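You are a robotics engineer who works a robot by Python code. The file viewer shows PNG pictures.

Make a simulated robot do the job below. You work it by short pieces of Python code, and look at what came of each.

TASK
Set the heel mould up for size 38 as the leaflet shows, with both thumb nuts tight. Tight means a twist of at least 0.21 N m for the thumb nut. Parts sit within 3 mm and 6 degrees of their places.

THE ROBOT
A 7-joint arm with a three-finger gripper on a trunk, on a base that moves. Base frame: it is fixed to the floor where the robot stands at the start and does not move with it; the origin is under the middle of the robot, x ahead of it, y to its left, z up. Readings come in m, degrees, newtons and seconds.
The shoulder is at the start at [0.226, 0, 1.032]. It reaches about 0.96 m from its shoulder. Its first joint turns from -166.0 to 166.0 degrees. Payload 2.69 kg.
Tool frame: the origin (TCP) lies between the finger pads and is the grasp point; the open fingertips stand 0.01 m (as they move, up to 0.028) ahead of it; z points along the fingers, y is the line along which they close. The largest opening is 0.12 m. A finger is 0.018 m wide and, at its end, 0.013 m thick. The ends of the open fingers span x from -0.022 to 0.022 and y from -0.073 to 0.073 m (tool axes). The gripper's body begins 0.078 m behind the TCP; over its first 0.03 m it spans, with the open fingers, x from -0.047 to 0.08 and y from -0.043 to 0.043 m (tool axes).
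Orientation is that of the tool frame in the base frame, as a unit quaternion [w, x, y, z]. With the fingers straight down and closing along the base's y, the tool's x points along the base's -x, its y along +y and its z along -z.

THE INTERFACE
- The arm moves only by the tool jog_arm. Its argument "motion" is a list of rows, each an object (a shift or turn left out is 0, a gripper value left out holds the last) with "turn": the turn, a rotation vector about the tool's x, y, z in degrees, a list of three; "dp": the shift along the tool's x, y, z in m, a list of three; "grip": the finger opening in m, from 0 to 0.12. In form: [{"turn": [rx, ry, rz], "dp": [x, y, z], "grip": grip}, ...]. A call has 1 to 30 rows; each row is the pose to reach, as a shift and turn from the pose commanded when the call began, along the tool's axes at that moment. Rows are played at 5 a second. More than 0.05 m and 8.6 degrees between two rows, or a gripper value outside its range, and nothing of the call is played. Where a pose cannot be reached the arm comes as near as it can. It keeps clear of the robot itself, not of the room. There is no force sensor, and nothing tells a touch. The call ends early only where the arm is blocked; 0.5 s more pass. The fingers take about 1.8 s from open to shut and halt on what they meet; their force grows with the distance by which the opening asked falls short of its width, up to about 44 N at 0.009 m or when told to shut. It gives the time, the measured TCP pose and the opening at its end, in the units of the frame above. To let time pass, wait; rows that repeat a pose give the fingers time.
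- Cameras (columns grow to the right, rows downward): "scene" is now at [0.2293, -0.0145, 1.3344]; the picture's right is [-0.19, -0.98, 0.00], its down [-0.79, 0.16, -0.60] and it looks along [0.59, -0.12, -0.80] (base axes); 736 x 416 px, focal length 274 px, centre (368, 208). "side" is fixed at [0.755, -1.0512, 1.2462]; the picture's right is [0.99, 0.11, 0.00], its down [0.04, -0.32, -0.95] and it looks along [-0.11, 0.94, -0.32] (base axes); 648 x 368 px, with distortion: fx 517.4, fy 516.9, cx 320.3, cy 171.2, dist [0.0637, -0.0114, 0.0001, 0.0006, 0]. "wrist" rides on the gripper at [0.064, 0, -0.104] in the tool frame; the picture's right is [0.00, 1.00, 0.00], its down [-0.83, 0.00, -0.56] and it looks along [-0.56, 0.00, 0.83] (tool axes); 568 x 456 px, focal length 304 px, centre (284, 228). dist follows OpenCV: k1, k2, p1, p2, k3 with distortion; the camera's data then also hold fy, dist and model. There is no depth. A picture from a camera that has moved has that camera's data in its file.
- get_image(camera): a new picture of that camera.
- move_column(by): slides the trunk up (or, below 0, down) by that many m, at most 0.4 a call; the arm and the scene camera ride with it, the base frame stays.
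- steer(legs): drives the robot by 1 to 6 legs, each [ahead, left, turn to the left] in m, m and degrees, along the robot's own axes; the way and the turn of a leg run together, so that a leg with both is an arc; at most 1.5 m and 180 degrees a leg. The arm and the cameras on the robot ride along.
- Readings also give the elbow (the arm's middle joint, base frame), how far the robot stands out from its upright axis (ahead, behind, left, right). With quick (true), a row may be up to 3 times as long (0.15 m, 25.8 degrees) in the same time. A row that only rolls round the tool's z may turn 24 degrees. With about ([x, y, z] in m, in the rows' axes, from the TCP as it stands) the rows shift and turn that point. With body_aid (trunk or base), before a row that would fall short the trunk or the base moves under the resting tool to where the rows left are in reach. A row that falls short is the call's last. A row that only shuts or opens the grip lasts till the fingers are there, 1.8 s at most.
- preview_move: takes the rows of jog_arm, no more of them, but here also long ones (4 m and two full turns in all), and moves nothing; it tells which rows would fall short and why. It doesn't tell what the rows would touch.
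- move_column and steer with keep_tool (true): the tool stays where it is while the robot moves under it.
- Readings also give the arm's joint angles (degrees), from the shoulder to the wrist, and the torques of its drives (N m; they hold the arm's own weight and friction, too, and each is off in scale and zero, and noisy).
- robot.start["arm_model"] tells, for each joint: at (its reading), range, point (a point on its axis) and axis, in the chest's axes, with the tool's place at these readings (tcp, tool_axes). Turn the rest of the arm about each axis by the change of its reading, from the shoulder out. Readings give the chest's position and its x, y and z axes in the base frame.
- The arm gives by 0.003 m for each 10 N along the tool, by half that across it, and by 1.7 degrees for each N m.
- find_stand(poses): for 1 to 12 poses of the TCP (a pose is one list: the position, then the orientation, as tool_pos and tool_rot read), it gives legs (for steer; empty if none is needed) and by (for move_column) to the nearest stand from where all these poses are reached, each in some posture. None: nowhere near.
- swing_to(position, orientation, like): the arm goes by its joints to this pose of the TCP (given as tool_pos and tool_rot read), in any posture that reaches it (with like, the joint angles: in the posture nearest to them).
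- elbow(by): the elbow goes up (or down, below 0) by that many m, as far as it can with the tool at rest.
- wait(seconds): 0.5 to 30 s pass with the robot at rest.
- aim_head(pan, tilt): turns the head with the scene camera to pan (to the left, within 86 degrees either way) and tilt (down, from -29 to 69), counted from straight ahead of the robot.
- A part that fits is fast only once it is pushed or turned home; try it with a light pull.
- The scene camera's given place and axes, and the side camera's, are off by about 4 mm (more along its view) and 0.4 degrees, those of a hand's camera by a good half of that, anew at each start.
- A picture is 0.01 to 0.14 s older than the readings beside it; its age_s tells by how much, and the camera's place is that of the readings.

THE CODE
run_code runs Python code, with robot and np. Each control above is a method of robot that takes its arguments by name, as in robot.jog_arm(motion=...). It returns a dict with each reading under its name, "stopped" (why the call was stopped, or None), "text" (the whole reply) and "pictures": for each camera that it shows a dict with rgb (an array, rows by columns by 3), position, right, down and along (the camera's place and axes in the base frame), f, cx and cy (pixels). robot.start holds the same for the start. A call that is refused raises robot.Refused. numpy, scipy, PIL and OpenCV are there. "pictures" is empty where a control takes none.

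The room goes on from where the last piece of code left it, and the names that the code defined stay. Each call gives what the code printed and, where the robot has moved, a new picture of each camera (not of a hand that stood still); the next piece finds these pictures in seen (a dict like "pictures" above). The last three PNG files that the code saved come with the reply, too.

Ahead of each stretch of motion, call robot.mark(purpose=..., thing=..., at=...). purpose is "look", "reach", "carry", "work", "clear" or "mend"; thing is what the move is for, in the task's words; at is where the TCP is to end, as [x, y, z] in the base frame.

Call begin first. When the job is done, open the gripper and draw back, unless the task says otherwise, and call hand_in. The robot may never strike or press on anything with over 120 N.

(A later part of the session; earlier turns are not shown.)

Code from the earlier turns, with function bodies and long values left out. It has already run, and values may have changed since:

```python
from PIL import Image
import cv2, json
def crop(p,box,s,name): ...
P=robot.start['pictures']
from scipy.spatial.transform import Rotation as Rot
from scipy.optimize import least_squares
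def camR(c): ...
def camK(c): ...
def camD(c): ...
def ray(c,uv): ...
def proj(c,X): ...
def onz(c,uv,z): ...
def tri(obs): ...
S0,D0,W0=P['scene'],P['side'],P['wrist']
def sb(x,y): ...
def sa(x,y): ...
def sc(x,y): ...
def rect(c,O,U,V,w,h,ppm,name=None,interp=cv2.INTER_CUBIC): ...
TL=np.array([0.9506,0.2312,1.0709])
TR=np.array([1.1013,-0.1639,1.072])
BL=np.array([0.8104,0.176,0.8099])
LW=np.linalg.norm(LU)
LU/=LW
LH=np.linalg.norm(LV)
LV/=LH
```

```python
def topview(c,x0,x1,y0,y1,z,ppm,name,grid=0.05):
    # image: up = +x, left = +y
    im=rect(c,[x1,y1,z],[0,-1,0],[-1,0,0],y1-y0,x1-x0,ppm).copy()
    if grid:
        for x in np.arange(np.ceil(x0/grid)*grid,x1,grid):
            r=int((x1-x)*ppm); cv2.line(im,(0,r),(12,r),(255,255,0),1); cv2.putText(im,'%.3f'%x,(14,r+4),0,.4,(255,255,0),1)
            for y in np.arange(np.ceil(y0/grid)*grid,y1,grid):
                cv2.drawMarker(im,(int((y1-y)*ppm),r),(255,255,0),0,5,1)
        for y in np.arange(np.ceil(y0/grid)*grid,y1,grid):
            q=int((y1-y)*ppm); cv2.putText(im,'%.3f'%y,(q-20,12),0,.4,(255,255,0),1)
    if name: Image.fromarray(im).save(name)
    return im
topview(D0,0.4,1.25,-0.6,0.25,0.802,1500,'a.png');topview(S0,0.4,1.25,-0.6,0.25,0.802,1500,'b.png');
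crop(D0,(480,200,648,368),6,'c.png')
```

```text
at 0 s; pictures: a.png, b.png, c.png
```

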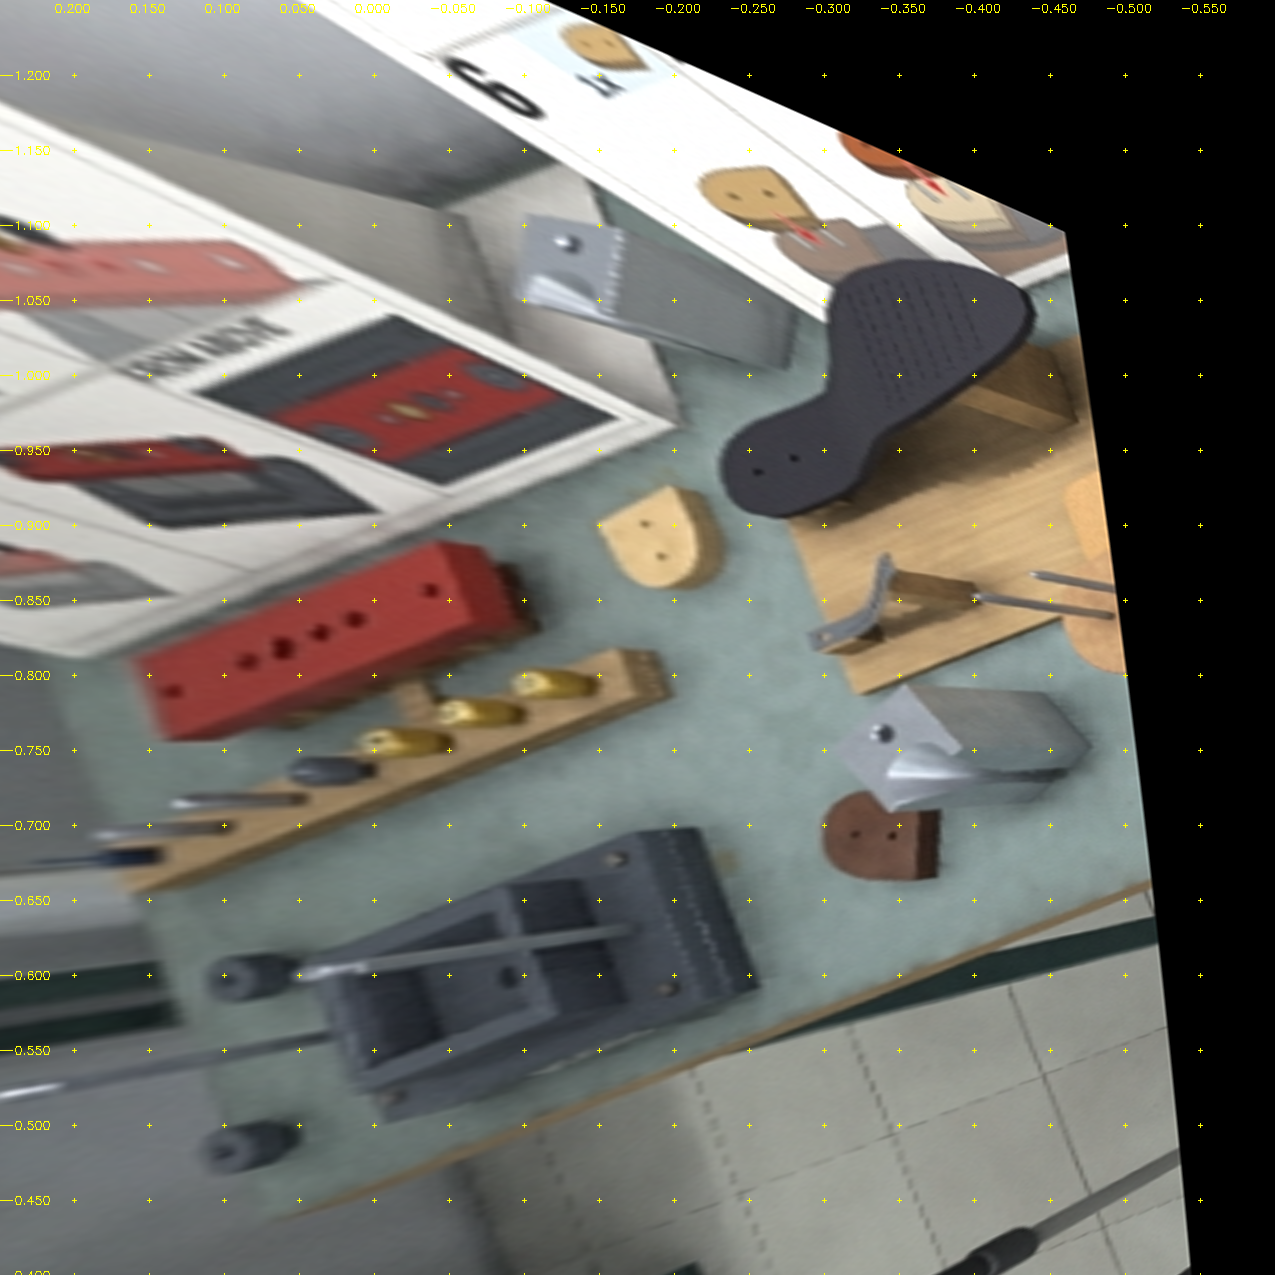

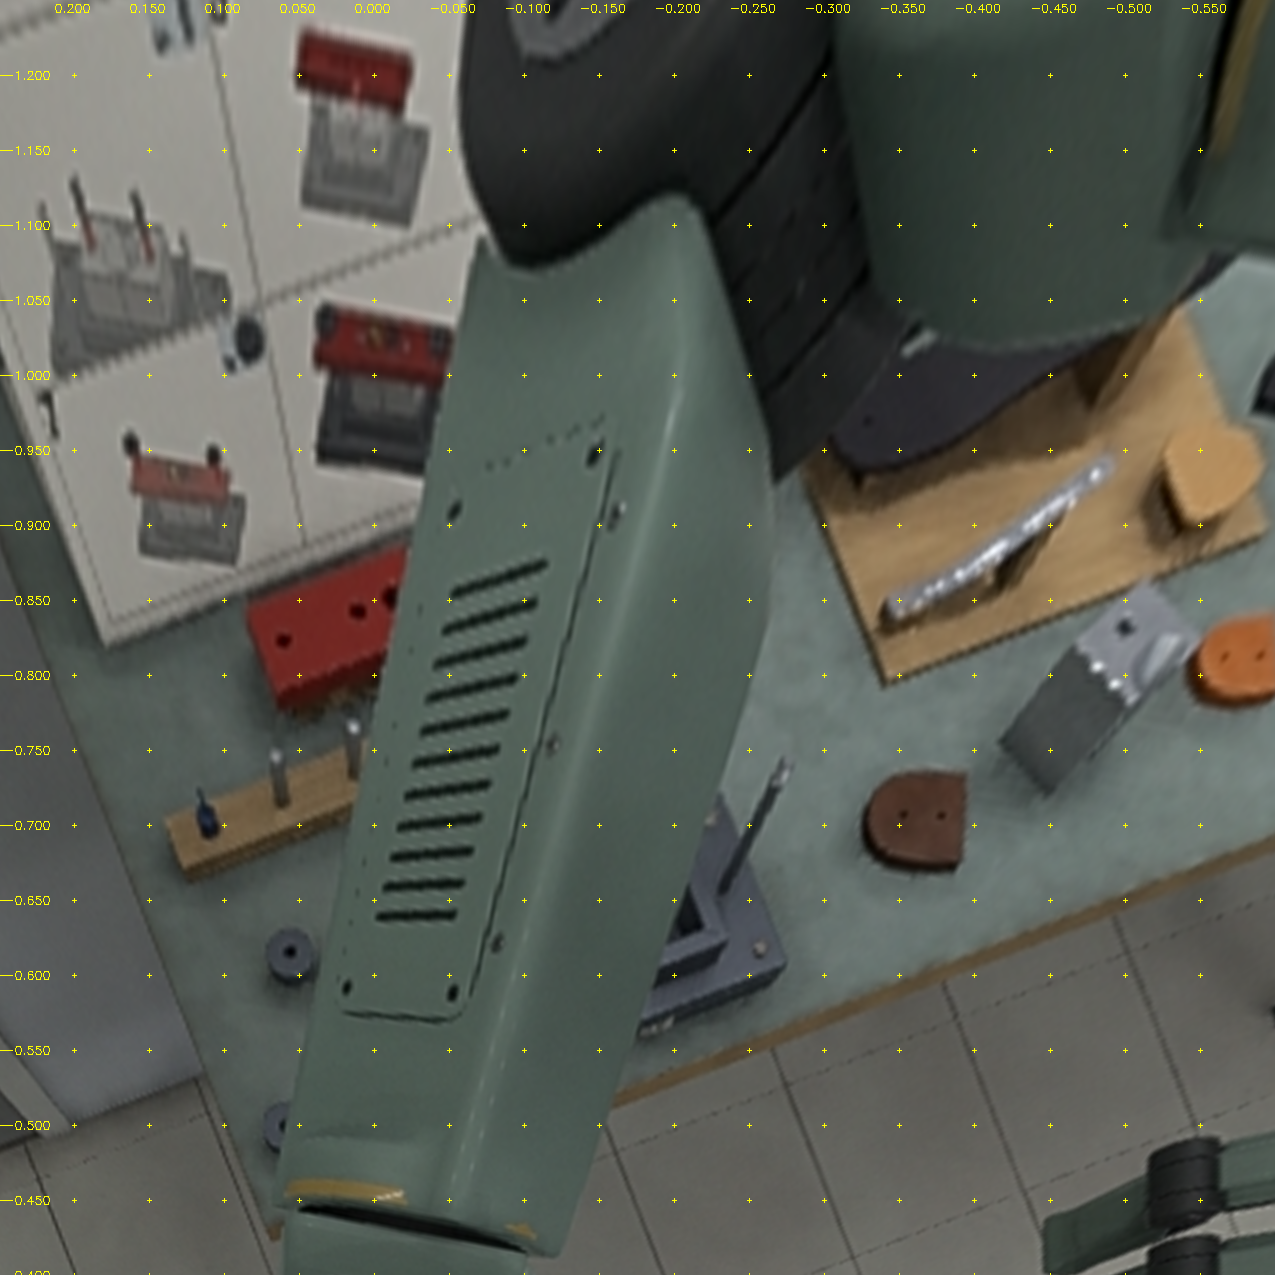

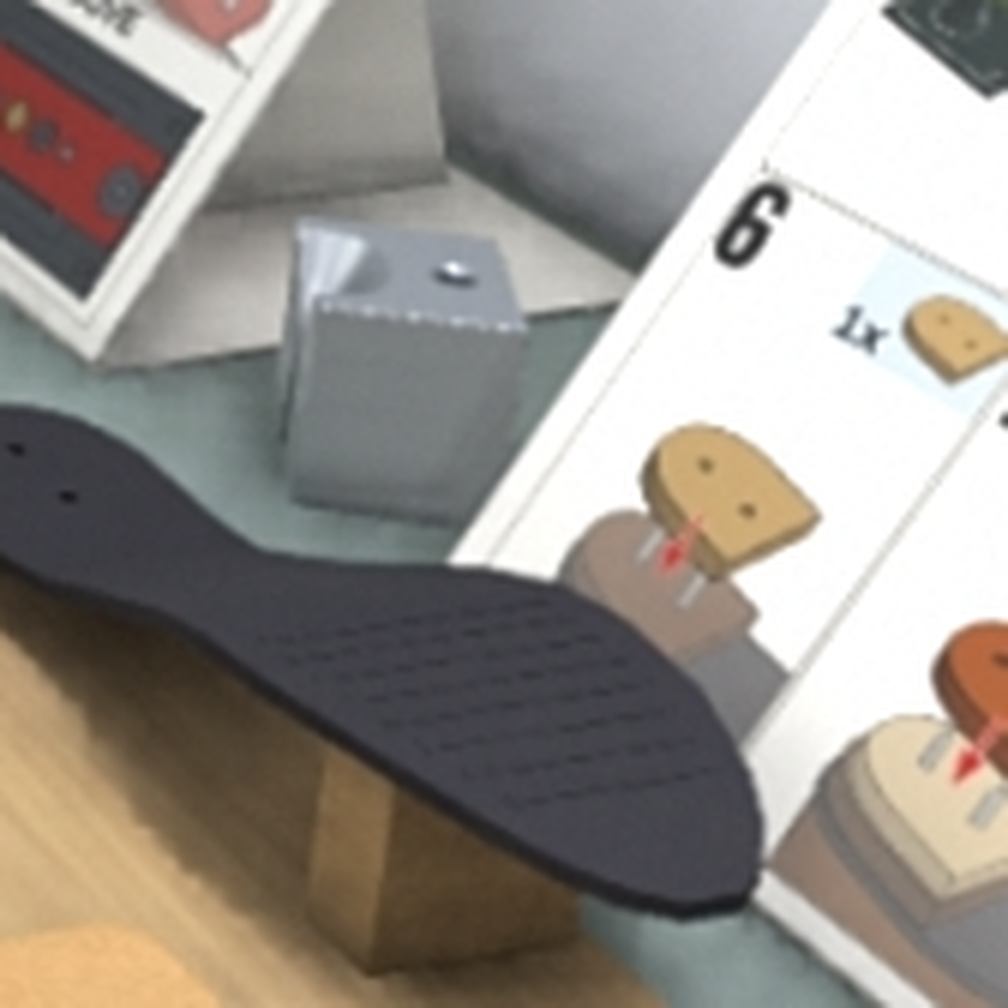

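```python
AM=robot.start['arm_model']
AX=np.array(AM['axis']);AX/=np.linalg.norm(AX,axis=1)[:,None];PT=np.array(AM['point']);AT=np.array(AM['at']);RG=np.array(AM['range'])
def fk(q,chest=np.zeros(3),Rc=np.eye(3),full=False):
    R=np.eye(3);t=np.zeros(3);pts=[];axs=[]
    for i in range(7):
        pts.append(Rc@(R@PT[i]+t)+chest);axs.append(Rc@R@AX[i])
        Ri=Rot.from_rotvec(AX[i]*np.radians(q[i]-AT[i])).as_matrix()
        t=R@(PT[i]-Ri@PT[i])+t;R=R@Ri
    p=Rc@(R@np.array(AM['tcp'])+t)+chest;Rt=Rc@R@np.array(AM['tool_axes']).T
    return (p,Rt,np.array(pts),np.array(axs)) if full else (p,Rt)
def q2R(q): return Rot.from_quat([q[1],q[2],q[3],q[0]]).as_matrix()
def R2q(R):
    q=Rot.from_matrix(R).as_quat(); return [float(q[3]),float(q[0]),float(q[1]),float(q[2])]
R0=np.diag([-1.,1,-1])
def Rz(a): return Rot.from_euler('z',a,degrees=True).as_matrix()
def Ry(a): return Rot.from_euler('y',a,degrees=True).as_matrix()
def Rx(a): return Rot.from_euler('x',a,degrees=True).as_matrix()
def TR_(psi,tilt=0,roll=0): return Rz(psi)@Ry(-tilt)@Rx(roll)@R0   # tilt>0: fingers point away from the camera side
print(TR_(0,30)[:,2])
print(fk(np.zeros(7),full=True))
def ik(p,R,q0,chest,Rc=np.eye(3),w=1e-4):
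    def f(q):
        a,b=fk(q,chest,Rc); return np.r_[(a-p),0.3*Rot.from_matrix(b@R.T).as_rotvec(),w*np.radians(q-q0)]
    s=least_squares(f,np.clip(q0,RG[:,0]+.01,RG[:,1]-.01),bounds=(RG[:,0],RG[:,1]))
    return s.x,np.linalg.norm(s.fun[:6])
# second leaflet's left edge, assuming it lies in the plane of the first
LN=np.cross(LU,LV)
def onplane(c,uv,O,N):
    d=ray(c,uv); return c['position']+d*((O-c['position'])@N)/(d@N)
U=np.array([0.356,-0.9345,0]);V=np.array([0.9345,0.356,0])
def uvz(X): X=np.array(X); return np.array([X@U,X@V,X[2]])
for c,uv in [(D0,(480+450/6,200+560/6)),(D0,(480+828/6,200)),(S0,sc(661,0)),(S0,sc(675,80))]:
    X=onplane(c,uv,TL,LN);print(X,uvz(X))
print('leaf1 TR',uvz(TR),'BR',uvz(onplane(D0,sa(527,1000),TL,LN)))
for uv in [(300,218),(497,238),(527,325),(320,305)]:
    X=onz(D0,(480+uv[0]/6-.5,200+uv[1]/6-.5),0.866);print('B',X,uvz(X))
for uv in [(567,722),(705,673),(842,758),(695,820)]:
    X=onz(D0,sb(*uv),0.866);print('A',X,uvz(X))
poses=[[0.684,0.104,0.85]+R2q(TR_(21)),[0.6,-0.14,0.86]+R2q(TR_(21)),[0.755,-0.45,0.87]+R2q(TR_(45)),[1.035,-0.25,0.87]+R2q(TR_(-9)),[0.49,0.06,0.835]+R2q(TR_(0)),[0.6,-0.14,0.98]+R2q(TR_(-69))]
print(robot.find_stand(poses=poses)['text'])
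poses[3]=[1.035,-0.25,0.87]+R2q(TR_(-9,25))
print(robot.find_stand(poses=poses)['text'])
```

```text
[ 0.5    0.    -0.866]
(array([ 0.1   ,  0.0001, -0.9554]), array([[-1.    ,  0.0001,  0.    ],
       [ 0.0001,  1.    ,  0.0001],
       [-0.    ,  0.0001, -1.    ]]), array([[ 0.1   ,  0.    ,  0.1   ],
       [ 0.1   ,  0.    ,  0.    ],
       [ 0.1   ,  0.    , -0.108 ],
       [ 0.1353,  0.    , -0.36  ],
       [ 0.1   ,  0.    , -0.4751],
       [ 0.1   ,  0.    , -0.72  ],
       [ 0.1   ,  0.    , -0.79  ]]), array([[ 0.    ,  0.    , -1.    ],
       [-0.    , -1.    ,  0.    ],
       [ 0.    , -0.    , -1.    ],
       [-0.    , -1.    , -0.0001],
       [-0.    ,  0.    , -1.    ],
       [-0.0001, -1.    , -0.0001],
       [ 0.    ,  0.0001, -1.    ]]))
[ 1.0194 -0.3444  0.8284] [0.6848 0.83   0.8284]
[ 1.0935 -0.3138  0.9672] [0.6826 0.9101 0.9672]
[ 1.1431 -0.2881  1.0633] [0.6762 0.9656 1.0633]
[ 1.1119 -0.2995  1.0057] [0.6758 0.9324 1.0057]
leaf1 TR [0.5452 0.9708 1.072 ] BR [0.5469 0.8207 0.812 ]
B [ 1.0085 -0.2315  0.866 ] [0.5754 0.8601 0.866 ]
B [ 1.0575 -0.2375  0.866 ] [0.5984 0.9037 0.866 ]
B [ 1.0489 -0.2888  0.866 ] [0.6432 0.8774 0.866 ]
B [ 1.     -0.2842  0.866 ] [0.6216 0.8334 0.866 ]
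A [ 0.7154 -0.4456  0.866 ] [0.6711 0.5099 0.866 ]
A [ 0.7516 -0.4163  0.866 ] [0.6566 0.5541 0.866 ]
A [ 0.7881 -0.454   0.866 ] [0.7048 0.5748 0.866 ]
A [ 0.7506 -0.4865  0.866 ] [0.7219 0.5283 0.866 ]
legs: [[0.225, -0.375, 0.0]]
by: 0.0
legs: [[0.15, -0.15, 0.0]]
by: -0.1
at 0 s; pictures: scene, wrist, side
```

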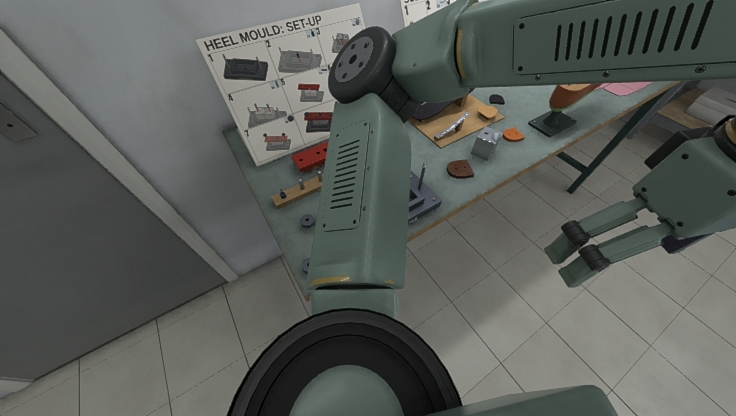

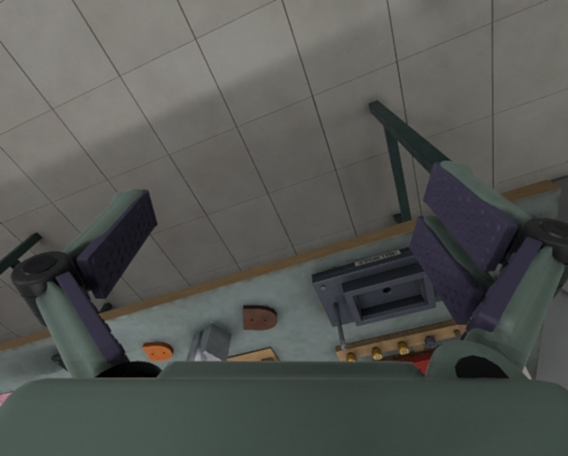

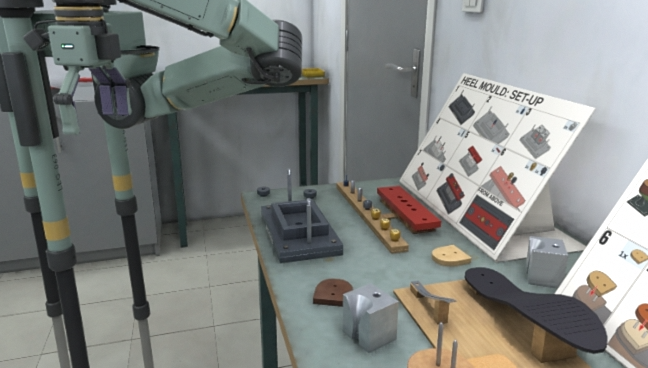

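```python
def xyz(u,v,z): return U*u+V*v+np.array([0,0,z])
tests={'pin':([0.684,0.104,0.85],21),'mould':([0.6,-0.14,0.86],21),'mouldhi':([0.6,-0.14,1.0],-69),'A':([0.752,-0.45,0.86],45),'B':([1.029,-0.26,0.86],-7),'Bhi':([1.0,-0.26,0.97],-7),'nut':([0.49,0.06,0.835],21),'studR':([0.638,-0.22,0.93],21),'plate':([0.815,-0.02,0.85],-69)}
for (su,sv,hd) in [(0.5,0.23,21),(0.58,0.22,21),(0.55,0.22,21)]:
    sh=xyz(su,sv,1.032);Rc=Rz(hd);ch=sh-Rc@[0.1,0,0];print('stand',su,sv,hd,'base',sh-Rc@[0.226,0,0])
    for n,(p,psi) in tests.items():
        d=np.array(p)-sh;az=np.degrees(np.arctan2(d[1],d[0]))-hd
        best=None
        for q7 in(-90,0,90):
            q,e=ik(np.array(p),TR_(psi),np.array([-az-45,105,100,100,10,90,q7]),ch,Rc)
            if best is None or e<best[1]-1e-5:best=(q,e)
        print('  ',n,np.round(best[0]),round(best[1],4),np.round(fk(best[0],ch,Rc,True)[2][3],2))
```

```text
stand 0.5 0.23 21 base [ 0.1819 -0.4664  1.032 ]
   pin [ -73.  124.  124.   86.   49.   65. -172.] 0.0042 [ 0.4  -0.07  1.22]
   mould [-99. 101.  82. 137.  77.  88. 141.] 0.0 [ 0.25 -0.06  1.1 ]
   mouldhi [-107.  124.   67.  128.   50.   85. -116.] 0.0 [ 0.24 -0.14  1.24]
   A [-35. 103.  85. 130.  77.  85.  61.] 0.0 [ 0.62 -0.11  1.12]
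   B [-20. 107. 108.  63.  66.  83. 169.] 0.0 [ 0.68 -0.18  1.13]
   Bhi [-24. 115.  99.  66.  64.  92. 168.] 0.0 [ 0.65 -0.18  1.18]
   nut [-109.  124.  109.  113.   62.   62. -171.] 0.0 [ 0.22 -0.13  1.22]
   studR [-81.  93.  65. 138.  69. 104. 120.] 0.0 [ 0.35 -0.03  1.07]
   plate [ -58.  123.  119.   90.   53.   66. -105.] 0.0 [ 0.48 -0.09  1.21]
stand 0.58 0.22 21 base [ 0.2011 -0.5447  1.032 ]
   pin [ -67.  122.  135.   70.   41.   67. -158.] 0.0 [ 0.45 -0.14  1.2 ]
   mould [-104.  103.   86.  128.   77.   85.  156.] 0.0 [ 0.24 -0.16  1.12]
   mouldhi [-110.  124.   74.  119.   53.   86. -103.] 0.0 [ 0.25 -0.22  1.24]
   A [ -51.  124.   93.  134. -114.  -65. -101.] 0.0 [ 0.54 -0.19  1.23]
   B [ -16.  121.  141.   62.   35.   69. -172.] 0.0 [ 0.68 -0.29  1.19]
   Bhi [-30.  98.  73.  65.  90. 108. 172.] 0.0011 [ 0.66 -0.21  1.09]
   nut [-102.  124.  119.   97.   55.   62. -157.] 0.0 [ 0.27 -0.19  1.22]
   studR [-93.  97.  69. 132.  71. 101. 138.] 0.0 [ 0.3  -0.12  1.09]
   plate [-60. 119. 120.  79.  54.  70. -94.] 0.0 [ 0.49 -0.15  1.19]
stand 0.55 0.22 21 base [ 0.1904 -0.5166  1.032 ]
   pin [ -68.  124.  134.   76.   41.   65. -163.] 0.0 [ 0.43 -0.12  1.21]
   mould [-102.  103.   85.  131.   77.   86.  151.] 0.0 [ 0.24 -0.12  1.11]
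   mouldhi [-108.  124.   72.  122.   52.   85. -108.] 0.0 [ 0.24 -0.19  1.24]
   A [-44. 102.  84. 132.  77.  87.  68.] 0.0 [ 0.58 -0.13  1.11]
   B [-26.  97.  92.  62.  83.  92. 172.] 0.0 [ 0.67 -0.2   1.08]
   Bhi [-29. 110.  92.  64.  71.  96. 172.] 0.0 [ 0.65 -0.2   1.15]
   nut [-104.  124.  115.  103.   58.   62. -163.] 0.0 [ 0.25 -0.17  1.22]
   studR [-89.  95.  68. 134.  70. 102. 132.] 0.0 [ 0.31 -0.09  1.08]
   plate [-59. 120. 120.  82.  53.  69. -98.] 0.0 [ 0.49 -0.13  1.2 ]
at 0 s; pictures: none, as the robot has not moved
```

```python
VIEWS=[dict(W0,tag='w0',rd=robot.start)]
LOG=[]
def short(r): print({k:r[k] for k in('stopped','time','tool_pos','tool_rot','width','joint angles','joint torques','elbow','robot x, y, heading','chest position') if k in r})
th=np.radians(20);M=np.array([[np.sin(th),-(1-np.cos(th))],[1-np.cos(th),np.sin(th)]])/th
leg=np.linalg.solve(M,[0.091,-0.368]);print(leg)
robot.mark(purpose='reach',thing='core pin',at=[0.49,-0.545,1.063])
r=robot.steer(legs=[[float(leg[0]),float(leg[1]),20.0]]);print(r['text']);LAST=r
```

```text
[ 0.0258 -0.3801]
time: 3.5
tool_pos: [0.4923, -0.5366, 1.0638]
tool_rot: [0.0, -0.177, 0.984, 0.0]
width: 0.1199
joint angles: [10.1, 104.0, 51.5, 121.5, 55.5, 112.8, 36.3]
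joint torques: [1.86, 12.78, -8.53, -3.09, -0.01, 0.33, -0.09]
elbow: [0.6482, -0.251, 1.1418]
trunk travel left (down, up): [-0.609, 0.004]
robot x, y, heading: [0.0912, -0.3667, 20.2]
stands out: [0.629, 0.306, 0.306, 0.384]
chest position: [0.2102, -0.3204, 1.0326]
chest axes: [[0.937, 0.3493, 0.0001], [-0.3493, 0.937, -0.0003], [-0.0002, 0.0003, 1.0]]
head pan, tilt: [-11.2, 53.2]
at 4 s; pictures: scene, wrist, side
```

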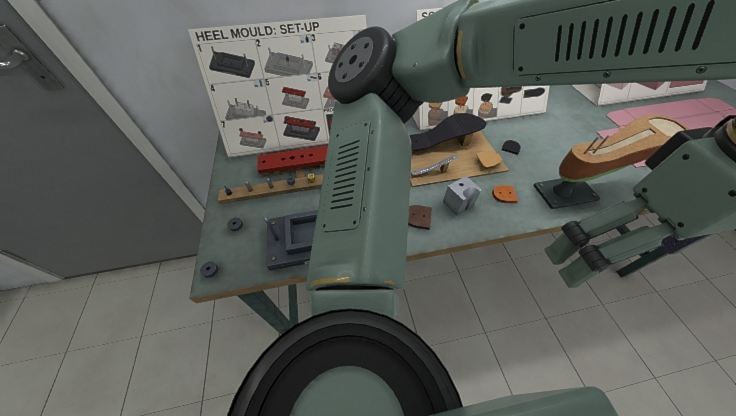

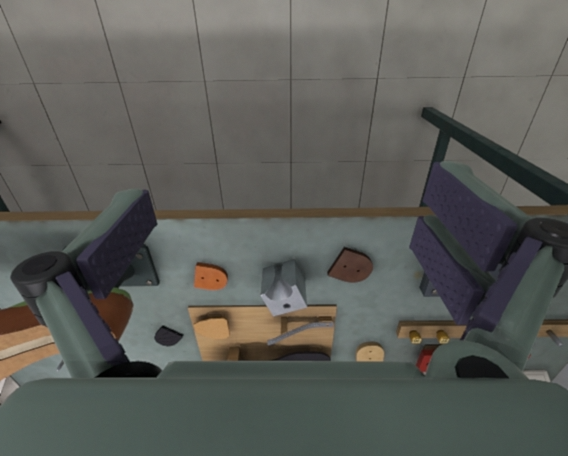

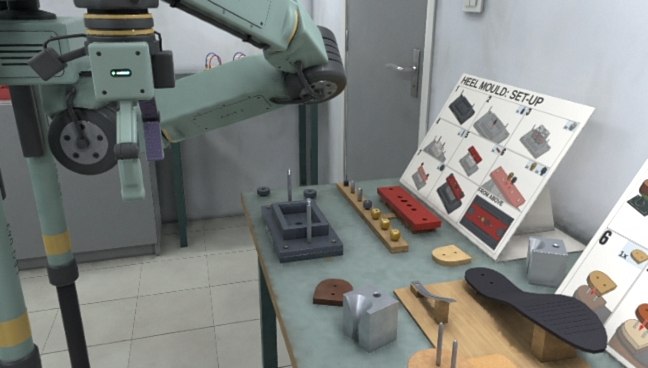

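```python
from scipy.spatial.transform import Slerp
S1=seen['scene'];W1=seen['wrist']
VIEWS.append(dict(W1,tag='w1',rd=LAST))
def pose(r): return np.array(r['tool_pos'],float),q2R(r['tool_rot'])
def fkr(r): return fk(np.array(r['joint angles']),np.array(r['chest position']),np.array(r['chest axes']).T)
for v in VIEWS:
    p,R=pose(v['rd']);print(R.T@(v['position']-p),(camR(v)@R).ravel());a,b=fkr(v['rd']);print('  fk-p',a-p,np.degrees(Rot.from_matrix(b@R.T).as_rotvec()))
CMD=list(pose(LAST));GRIP=0.12
def plan(wps,step=0.04,astep=7.5,ease=True,start=None,g0=None,blend=0.03,n=None):
    """wps: (p,R,grip|None); returns evenly timed poses on a corner-rounded path"""
    p0,Rs=start or CMD; g=GRIP if g0 is None else g0
    Ps=[np.array(p0)];Rr=[Rs];Gs=[g]
    for w in wps:
        Ps.append(np.array(w[0],float));Rr.append(w[1]);Gs.append(Gs[-1] if len(w)<3 or w[2] is None else w[2])
    L=[max(np.linalg.norm(Ps[i+1]-Ps[i])/step,np.degrees(Rot.from_matrix(Rr[i+1]@Rr[i].T).magnitude())/astep,1e-3) for i in range(len(wps))]
    s=np.r_[0,np.cumsum(L)];sl=Slerp(s,Rot.from_matrix(Rr));Ps=np.array(Ps)
    T=s[-1]
    N=n or int(np.ceil(T+(1.5 if ease and T>1.5 else 0)))
    if ease and N>=4:
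        v=np.ones(N);v[0]=.55;v[-1]=.3;v[-2]=.65
    else: v=np.ones(N)
    t=np.cumsum(v)/v.sum()*T;t[-1]=T
    out=[]
    for x in t:
        h=min(blend/step,x,T-x);xs=np.linspace(x-h,x+h,7)
        p=np.array([np.interp(xs,s,Ps[:,k]).mean() for k in range(3)])
        out.append((p,sl(min(x,T)).as_matrix(),float(np.interp(x,s,Gs))))
    return out
def rows(ps,start=None):
    p0,Rs=start or CMD
    return [{'dp':[float(x) for x in Rs.T@(p-p0)],'turn':[float(x) for x in np.degrees(Rot.from_matrix(Rs.T@R).as_rotvec())],'grip':float(np.clip(g,0,.12))} for p,R,g in ps]
def play(ps,tag=None,**kw):
    global CMD,GRIP,LAST
    while ps:
        k=len(ps) if len(ps)<=30 else (len(ps)+1)//2
        r=robot.jog_arm(motion=rows(ps[:k]),**kw);LAST=r
        CMD=[ps[k-1][0].copy(),ps[k-1][1].copy()];GRIP=ps[k-1][2];ps=ps[k:]
        LOG.append((CMD[0].copy(),CMD[1].copy(),r))
        if r['stopped']: print('STOPPED',r['text']);break
    p,R=pose(r)
    print('t',r['time'],'pos',p,'err mm',np.round((p-CMD[0])*1e3,1),'rot err',np.round(np.degrees(Rot.from_matrix(R@CMD[1].T).as_rotvec()),2),'w',r['width'],'\n  q',r['joint angles'],'tq',r['joint torques'],'chest z',r['chest position'][2])
    if tag: snap(tag)
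    return r
IM={}
def snap(tag):
    d={}
    for c in('wrist','scene','side'):
        g=robot.get_image(camera=c);d[c]=dict(g['pictures'][c],tag=tag,rd=LAST,cmd=(CMD[0].copy(),CMD[1].copy()))
    IM[tag]=d;VIEWS.append(d['wrist']);return d
def prev(ps):
    r=robot.preview_move(motion=rows(ps[:30]));print(len(ps),r['text']);return r
PSI=20.8
ps=plan([(xyz(0.50,0.42,1.04),TR_(PSI),0.08),(xyz(0.345,0.51,0.99),TR_(PSI),0.05)]);prev(ps)
ps2=plan([(xyz(0.50,0.42,1.04),TR_(PSI),0.08),(xyz(0.345,0.51,0.99),TR_(PSI),0.05),(xyz(0.146,0.676,0.92),TR_(PSI),0.03),(xyz(0.146,0.676,0.855),TR_(PSI),0.03)]);prev(ps2)
crop(S1,(190,130,340,300),7,'a.png')
```

```text
[ 0.0623 -0.001  -0.1049] [ 0.0043  1.      0.0019 -0.8314  0.0046 -0.5558 -0.5558  0.0007  0.8314]
  fk-p [ 0.0008 -0.      0.0002] [-0.1566  0.0472  0.006 ]
[ 0.0631 -0.0001 -0.103 ] [ 0.006   1.     -0.0001 -0.8325  0.005  -0.5539 -0.5539  0.0033  0.8326]
  fk-p [ 0.0015 -0.0014  0.0003] [-0.0715  0.0182  0.0562]
12 every row is in reach
21 every row is in reach
at 4 s; pictures: scene, wrist, side, a.png
```

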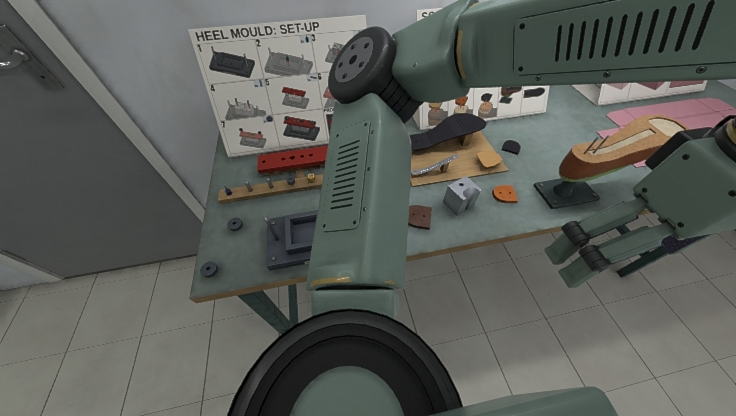

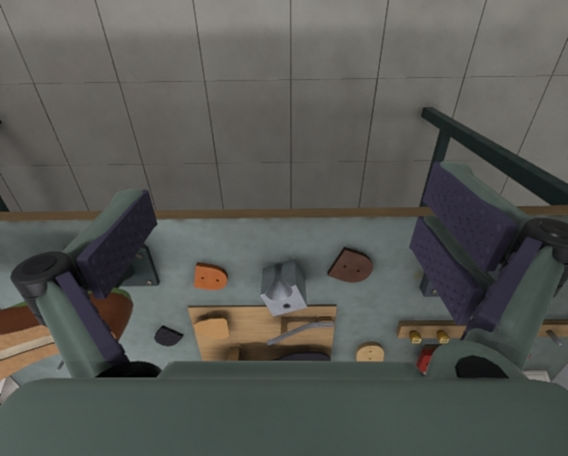

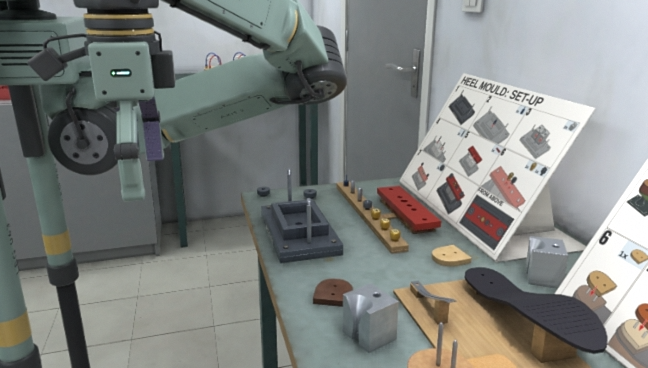

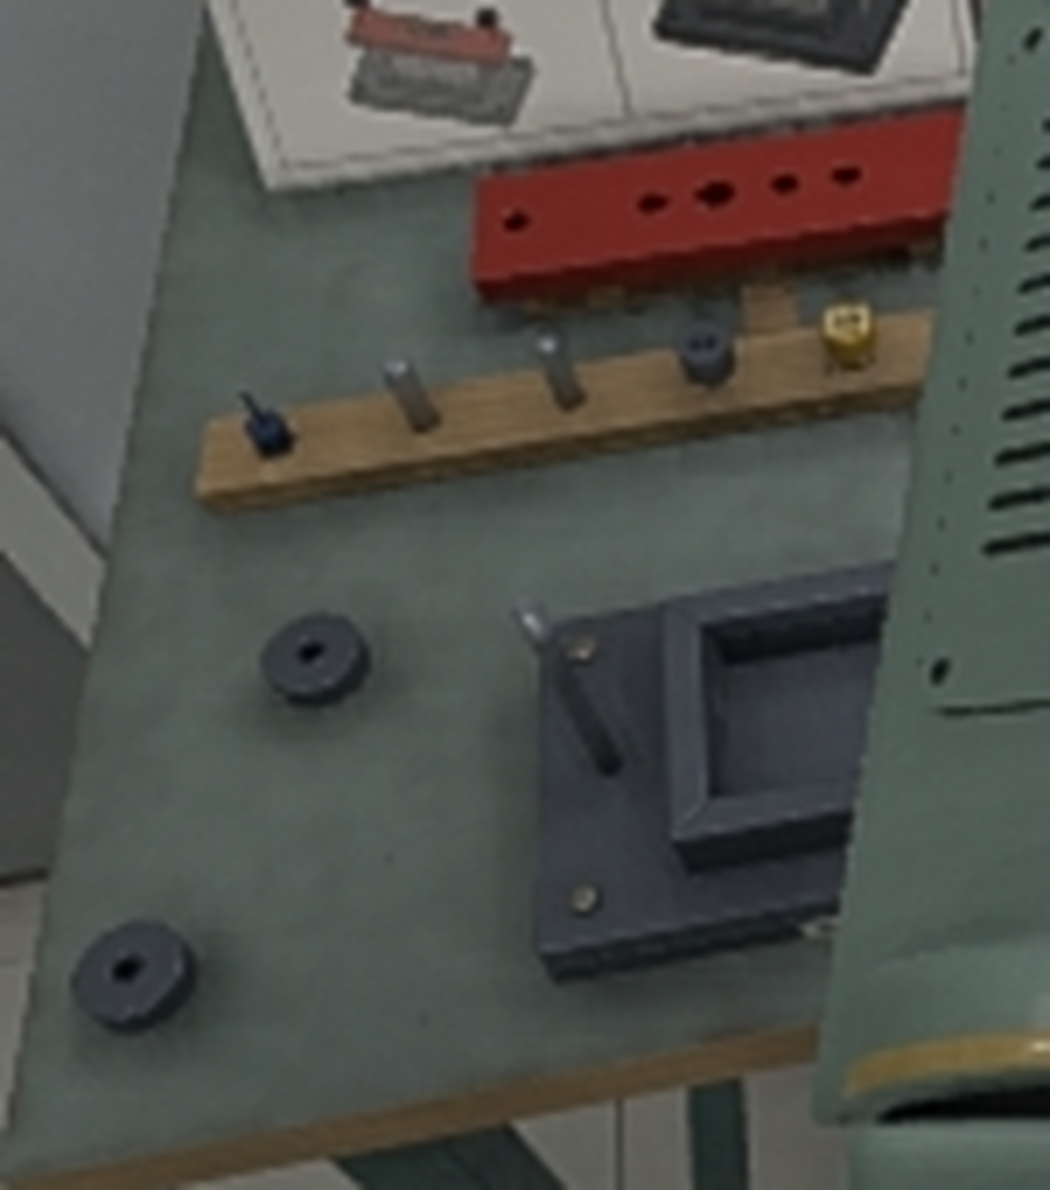

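```python
robot.mark(purpose='reach',thing='core pin',at=[float(x) for x in xyz(0.345,0.48,0.97)])
r=play(plan([(xyz(0.50,0.41,1.03),TR_(PSI),0.12),(xyz(0.345,0.48,0.97),TR_(PSI),0.11)]),'m1')
def camtool(v):
    p,R=pose(v['rd']);cp,cR=v['cmd']
    print(v['tag'],'cam in meas tool',R.T@(v['position']-p),'in cmd',cR.T@(v['position']-cp),np.degrees(Rot.from_matrix(CN@(camR(v)@cR).T.T.T).as_rotvec()) if False else '',(camR(v)@cR).ravel()[[0,2,7,6]])
camtool(IM['m1']['wrist'])
crop(IM['m1']['wrist'],(0,0,568,400),2.8,'a.png')
```

```text
t 6.7 pos [ 0.5718 -0.1526  0.9698] err mm [ 0.4 -1.1 -0.2] rot err [0.2  0.15 0.18] w 0.1101 
  q [-77.0, 104.1, 63.4, 134.0, 61.1, 98.6, 117.0] tq [2.11, 12.07, -8.46, -3.04, 0.1, 0.4, -0.11] chest z 1.0321
m1 cam in meas tool [ 0.0616 -0.0003 -0.1049] in cmd [ 0.0614 -0.0021 -0.1048]  [ 0.008  -0.0044  0.0081 -0.553 ]
at 7 s; pictures: scene, wrist, side, a.png
```

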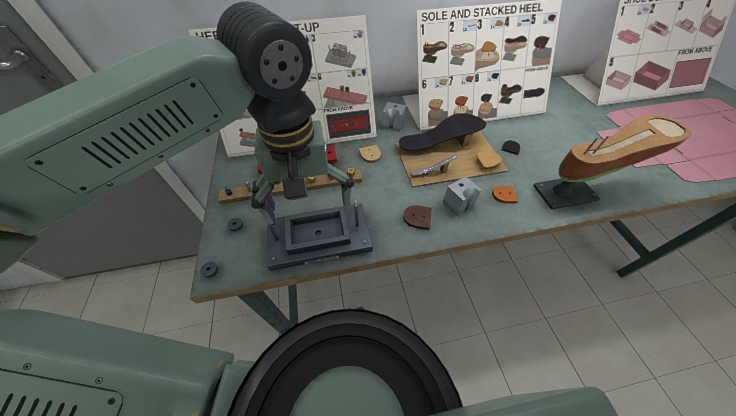

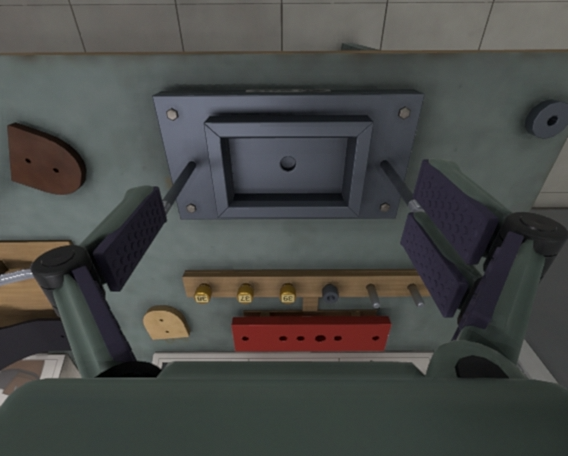

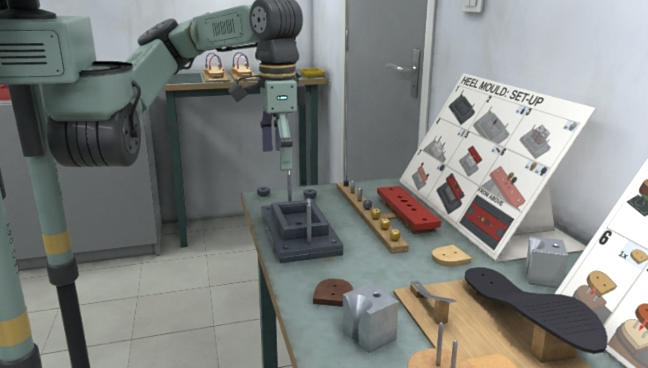

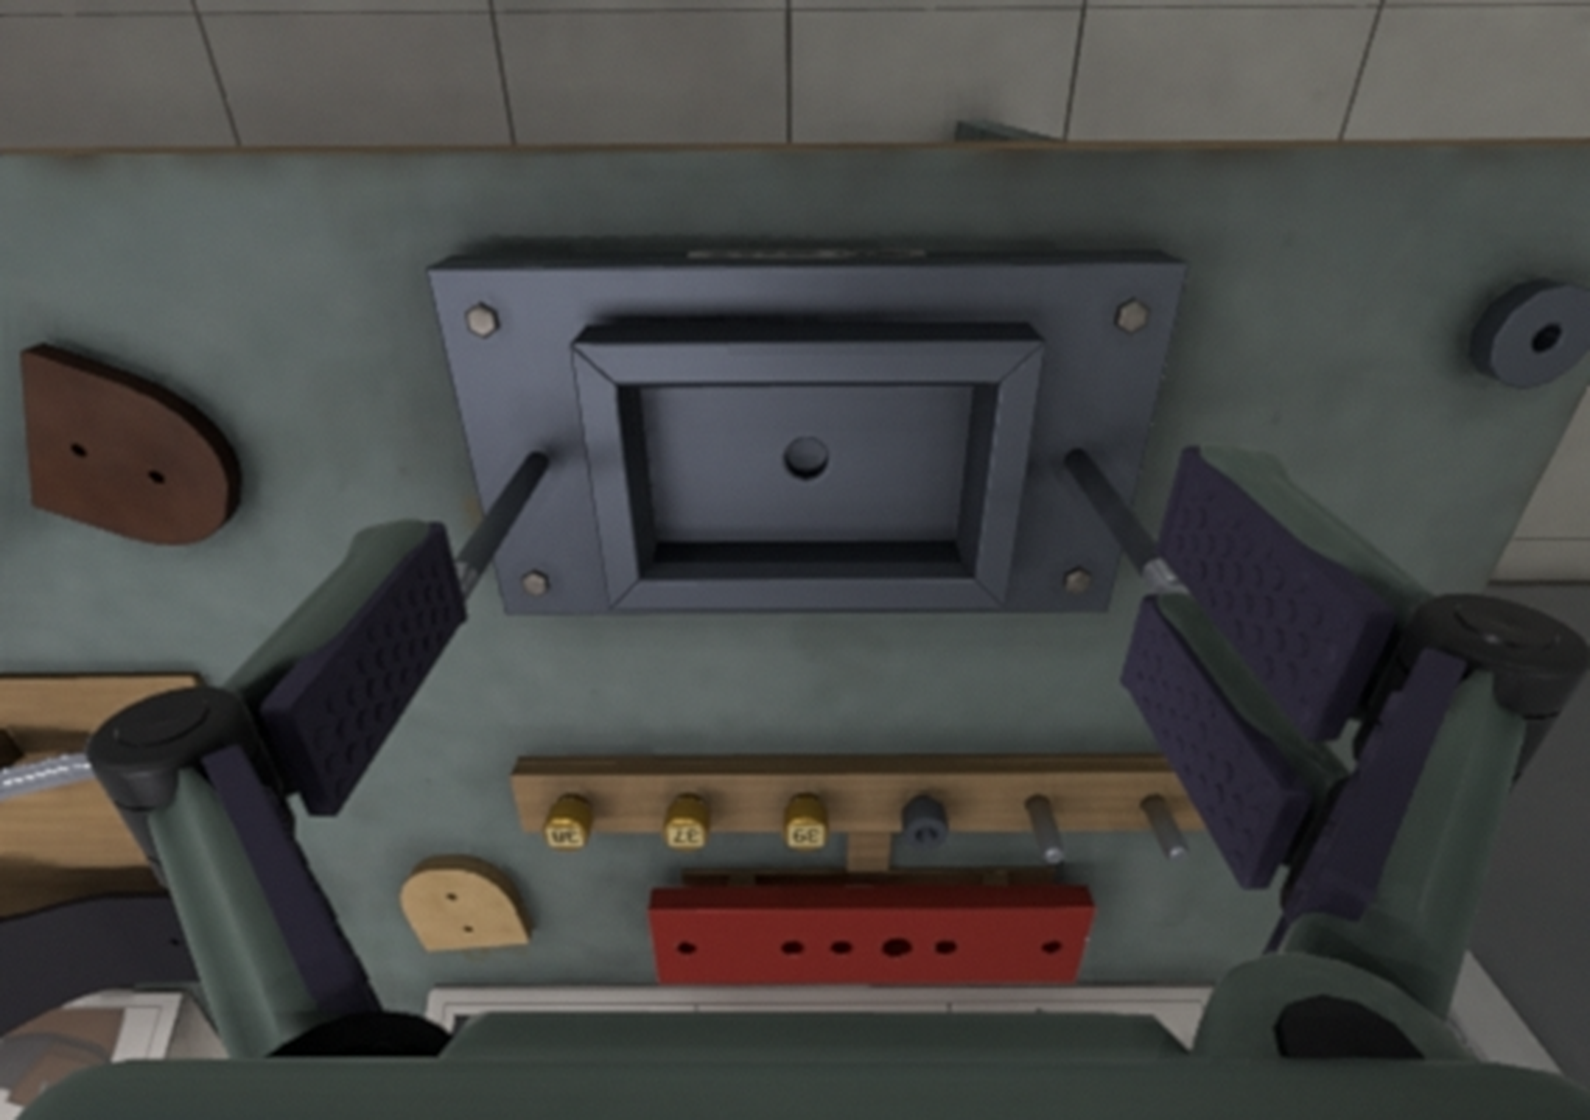

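```python
def avg(cam,n=6):
    a=[robot.get_image(camera=cam)['pictures'][cam]['rgb'].astype(float) for i in range(n)]
    return np.mean(a,0),np.std(a,0).mean()
a,s=avg('wrist');print('noise',s)
w=IM['m1']['wrist'];w['rgb']=np.clip(a+.5,0,255).astype(np.uint8)
def gam(im,g=0.7): return (255*(im/255.)**g).astype(np.uint8)
def zoom(c,box,s,name,g=0.7,pts=None,grid=10,rot=False,lines=None):
    x0,y0,x1,y1=box
    M=np.array([[1/s,0,x0+.5/s-.5],[0,1/s,y0+.5/s-.5]])
    im=cv2.warpAffine(gam(c['rgb'],g),M,(int((x1-x0)*s),int((y1-y0)*s)),flags=cv2.INTER_CUBIC|cv2.WARP_INVERSE_MAP)
    f=lambda q:((q[0]-x0+.5)*s-.5,(q[1]-y0+.5)*s-.5)
    if grid:
        for x in range(-(-x0//grid)*grid,x1,grid):
            X=int(round(f((x,0))[0]));cv2.line(im,(X,0),(X,8),(255,255,0),1);cv2.putText(im,str(x),(X-12,20),0,.38,(255,255,0),1)
        for y in range(-(-y0//grid)*grid,y1,grid):
            Y=int(round(f((0,y))[1]));cv2.line(im,(0,Y),(8,Y),(255,255,0),1);cv2.putText(im,str(y),(10,Y+4),0,.38,(255,255,0),1)
    if pts is not None:
        for q in pts: cv2.circle(im,tuple(int(round(t*16)) for t in f(q)),24,(255,0,0),-1,cv2.LINE_AA,4)
    if lines is not None:
        for k,L in enumerate(lines):
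            col=(0,255,0)
            if isinstance(L,tuple): L,col=L
            cv2.polylines(im,[np.round(np.array([f(q) for q in L])*16).astype(np.int32)],False,col,1,cv2.LINE_AA,4)
    if rot: im=im[::-1,::-1]
    if name: Image.fromarray(im).save(name)
    return im
zoom(w,(175,260,435,360),6,'a.png',rot=True,grid=0);zoom(w,(145,80,435,230),5,'b.png');
zoom(IM['m1']['scene'],(300,20,440,150),8,'c.png',grid=0);
```

```text
noise 1.3751733706228242
at 7 s; pictures: a.png, b.png, c.png
```

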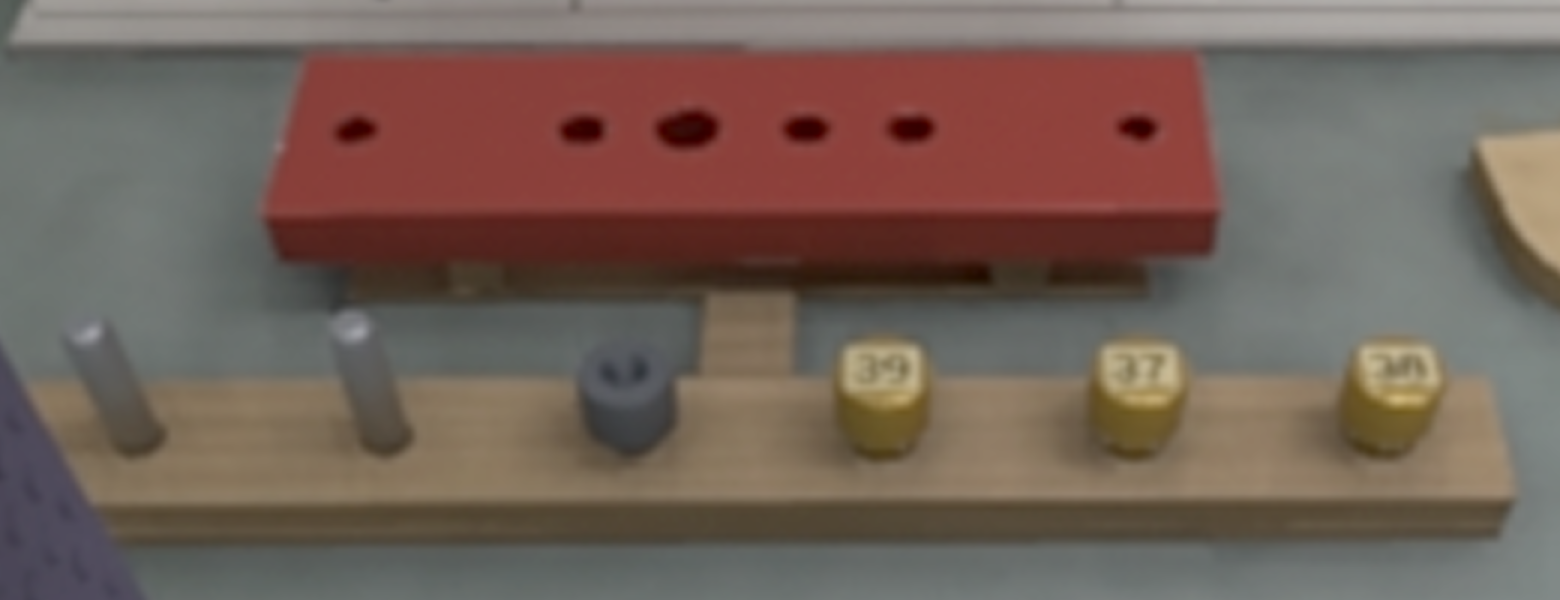

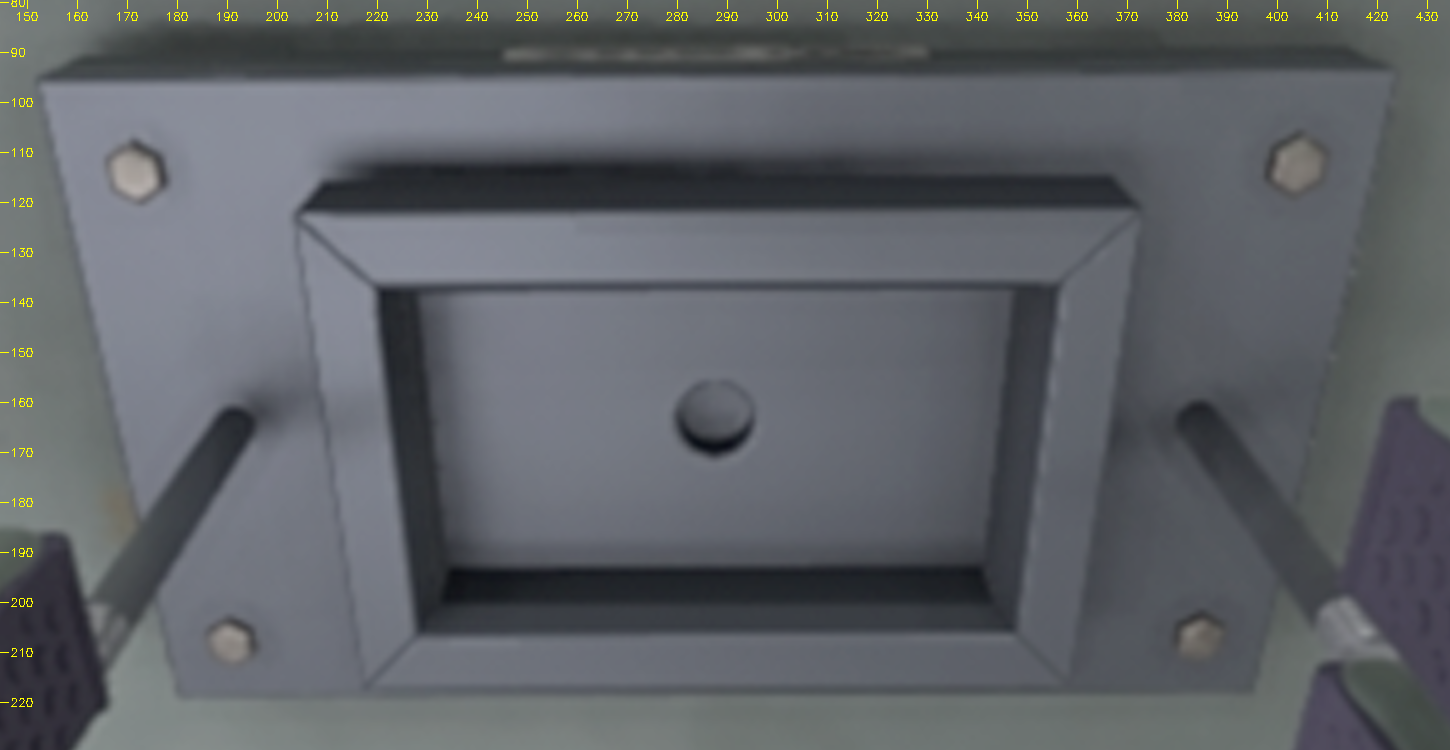

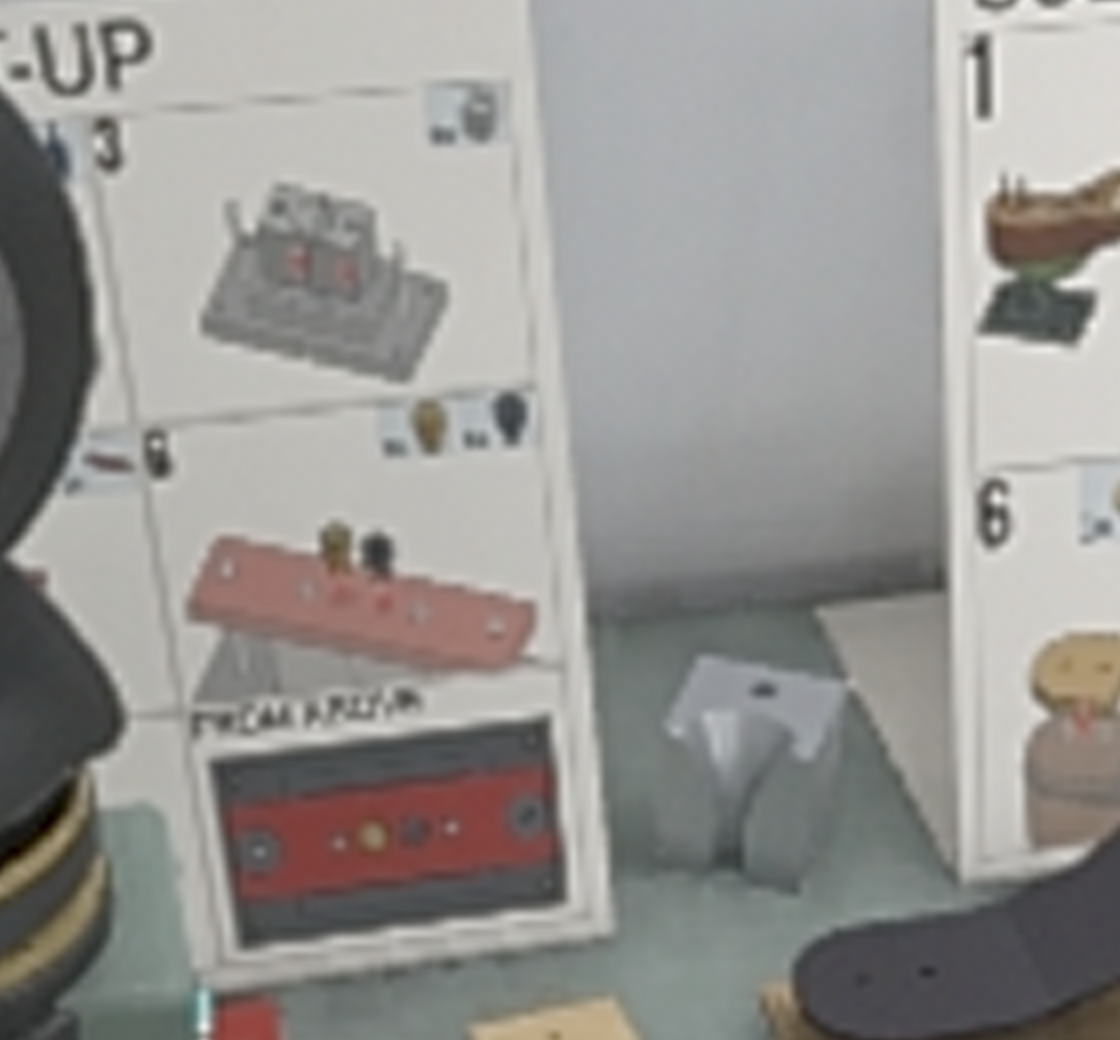

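```python
def snap(tag,n=4):
    d={}
    for c in('wrist','scene','side'):
        gs=[robot.get_image(camera=c)['pictures'][c] for i in range(n)]
        d[c]=dict(gs[-1],tag=tag,rd=LAST,cmd=(CMD[0].copy(),CMD[1].copy()))
        d[c]['rgb']=np.clip(np.mean([g['rgb'].astype(float) for g in gs],0)+.5,0,255).astype(np.uint8)
    IM[tag]=d;VIEWS.append(d['wrist']);camtool(d['wrist']);return d
Xp,e=tri([(D0,sb(581,178)),(S1,(190+272/7-.5,130+445/7-.5)),(S0,sc(309,590))]);print(Xp,uvz(Xp),e)
tgt=xyz(0.150,0.665,0.915)
robot.mark(purpose='reach',thing='core pin',at=[float(x) for x in tgt])
r=play(plan([(xyz(0.25,0.58,0.97),TR_(PSI),0.065),(tgt,TR_(PSI),0.026)],step=0.035),'p1')
zoom(IM['p1']['wrist'],(0,0,568,400),2.8,'a.png',grid=50);
```

```text
[0.6824 0.1085 0.8178] [0.1415 0.6764 0.8178] [array([ 0.2, -0.6]), array([0.8, 0.2]), array([-0.3,  0.5])]
t 9.2 pos [0.6755 0.0957 0.9145] err mm [ 0.7 -0.9 -0.5] rot err [ 0.02 -0.11  0.07] w 0.0258 
  q [-72.6, 97.6, 80.1, 93.5, 81.7, 99.2, 157.3] tq [1.52, 18.71, -11.02, -0.52, 0.09, 0.3, -0.12] chest z 1.0327
p1 cam in meas tool [ 0.062  -0.0008 -0.1048] in cmd [ 0.0619 -0.0019 -0.1042]  [ 0.0052  0.0015  0.0017 -0.5574]
at 9 s; pictures: scene, wrist, side, a.png
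```

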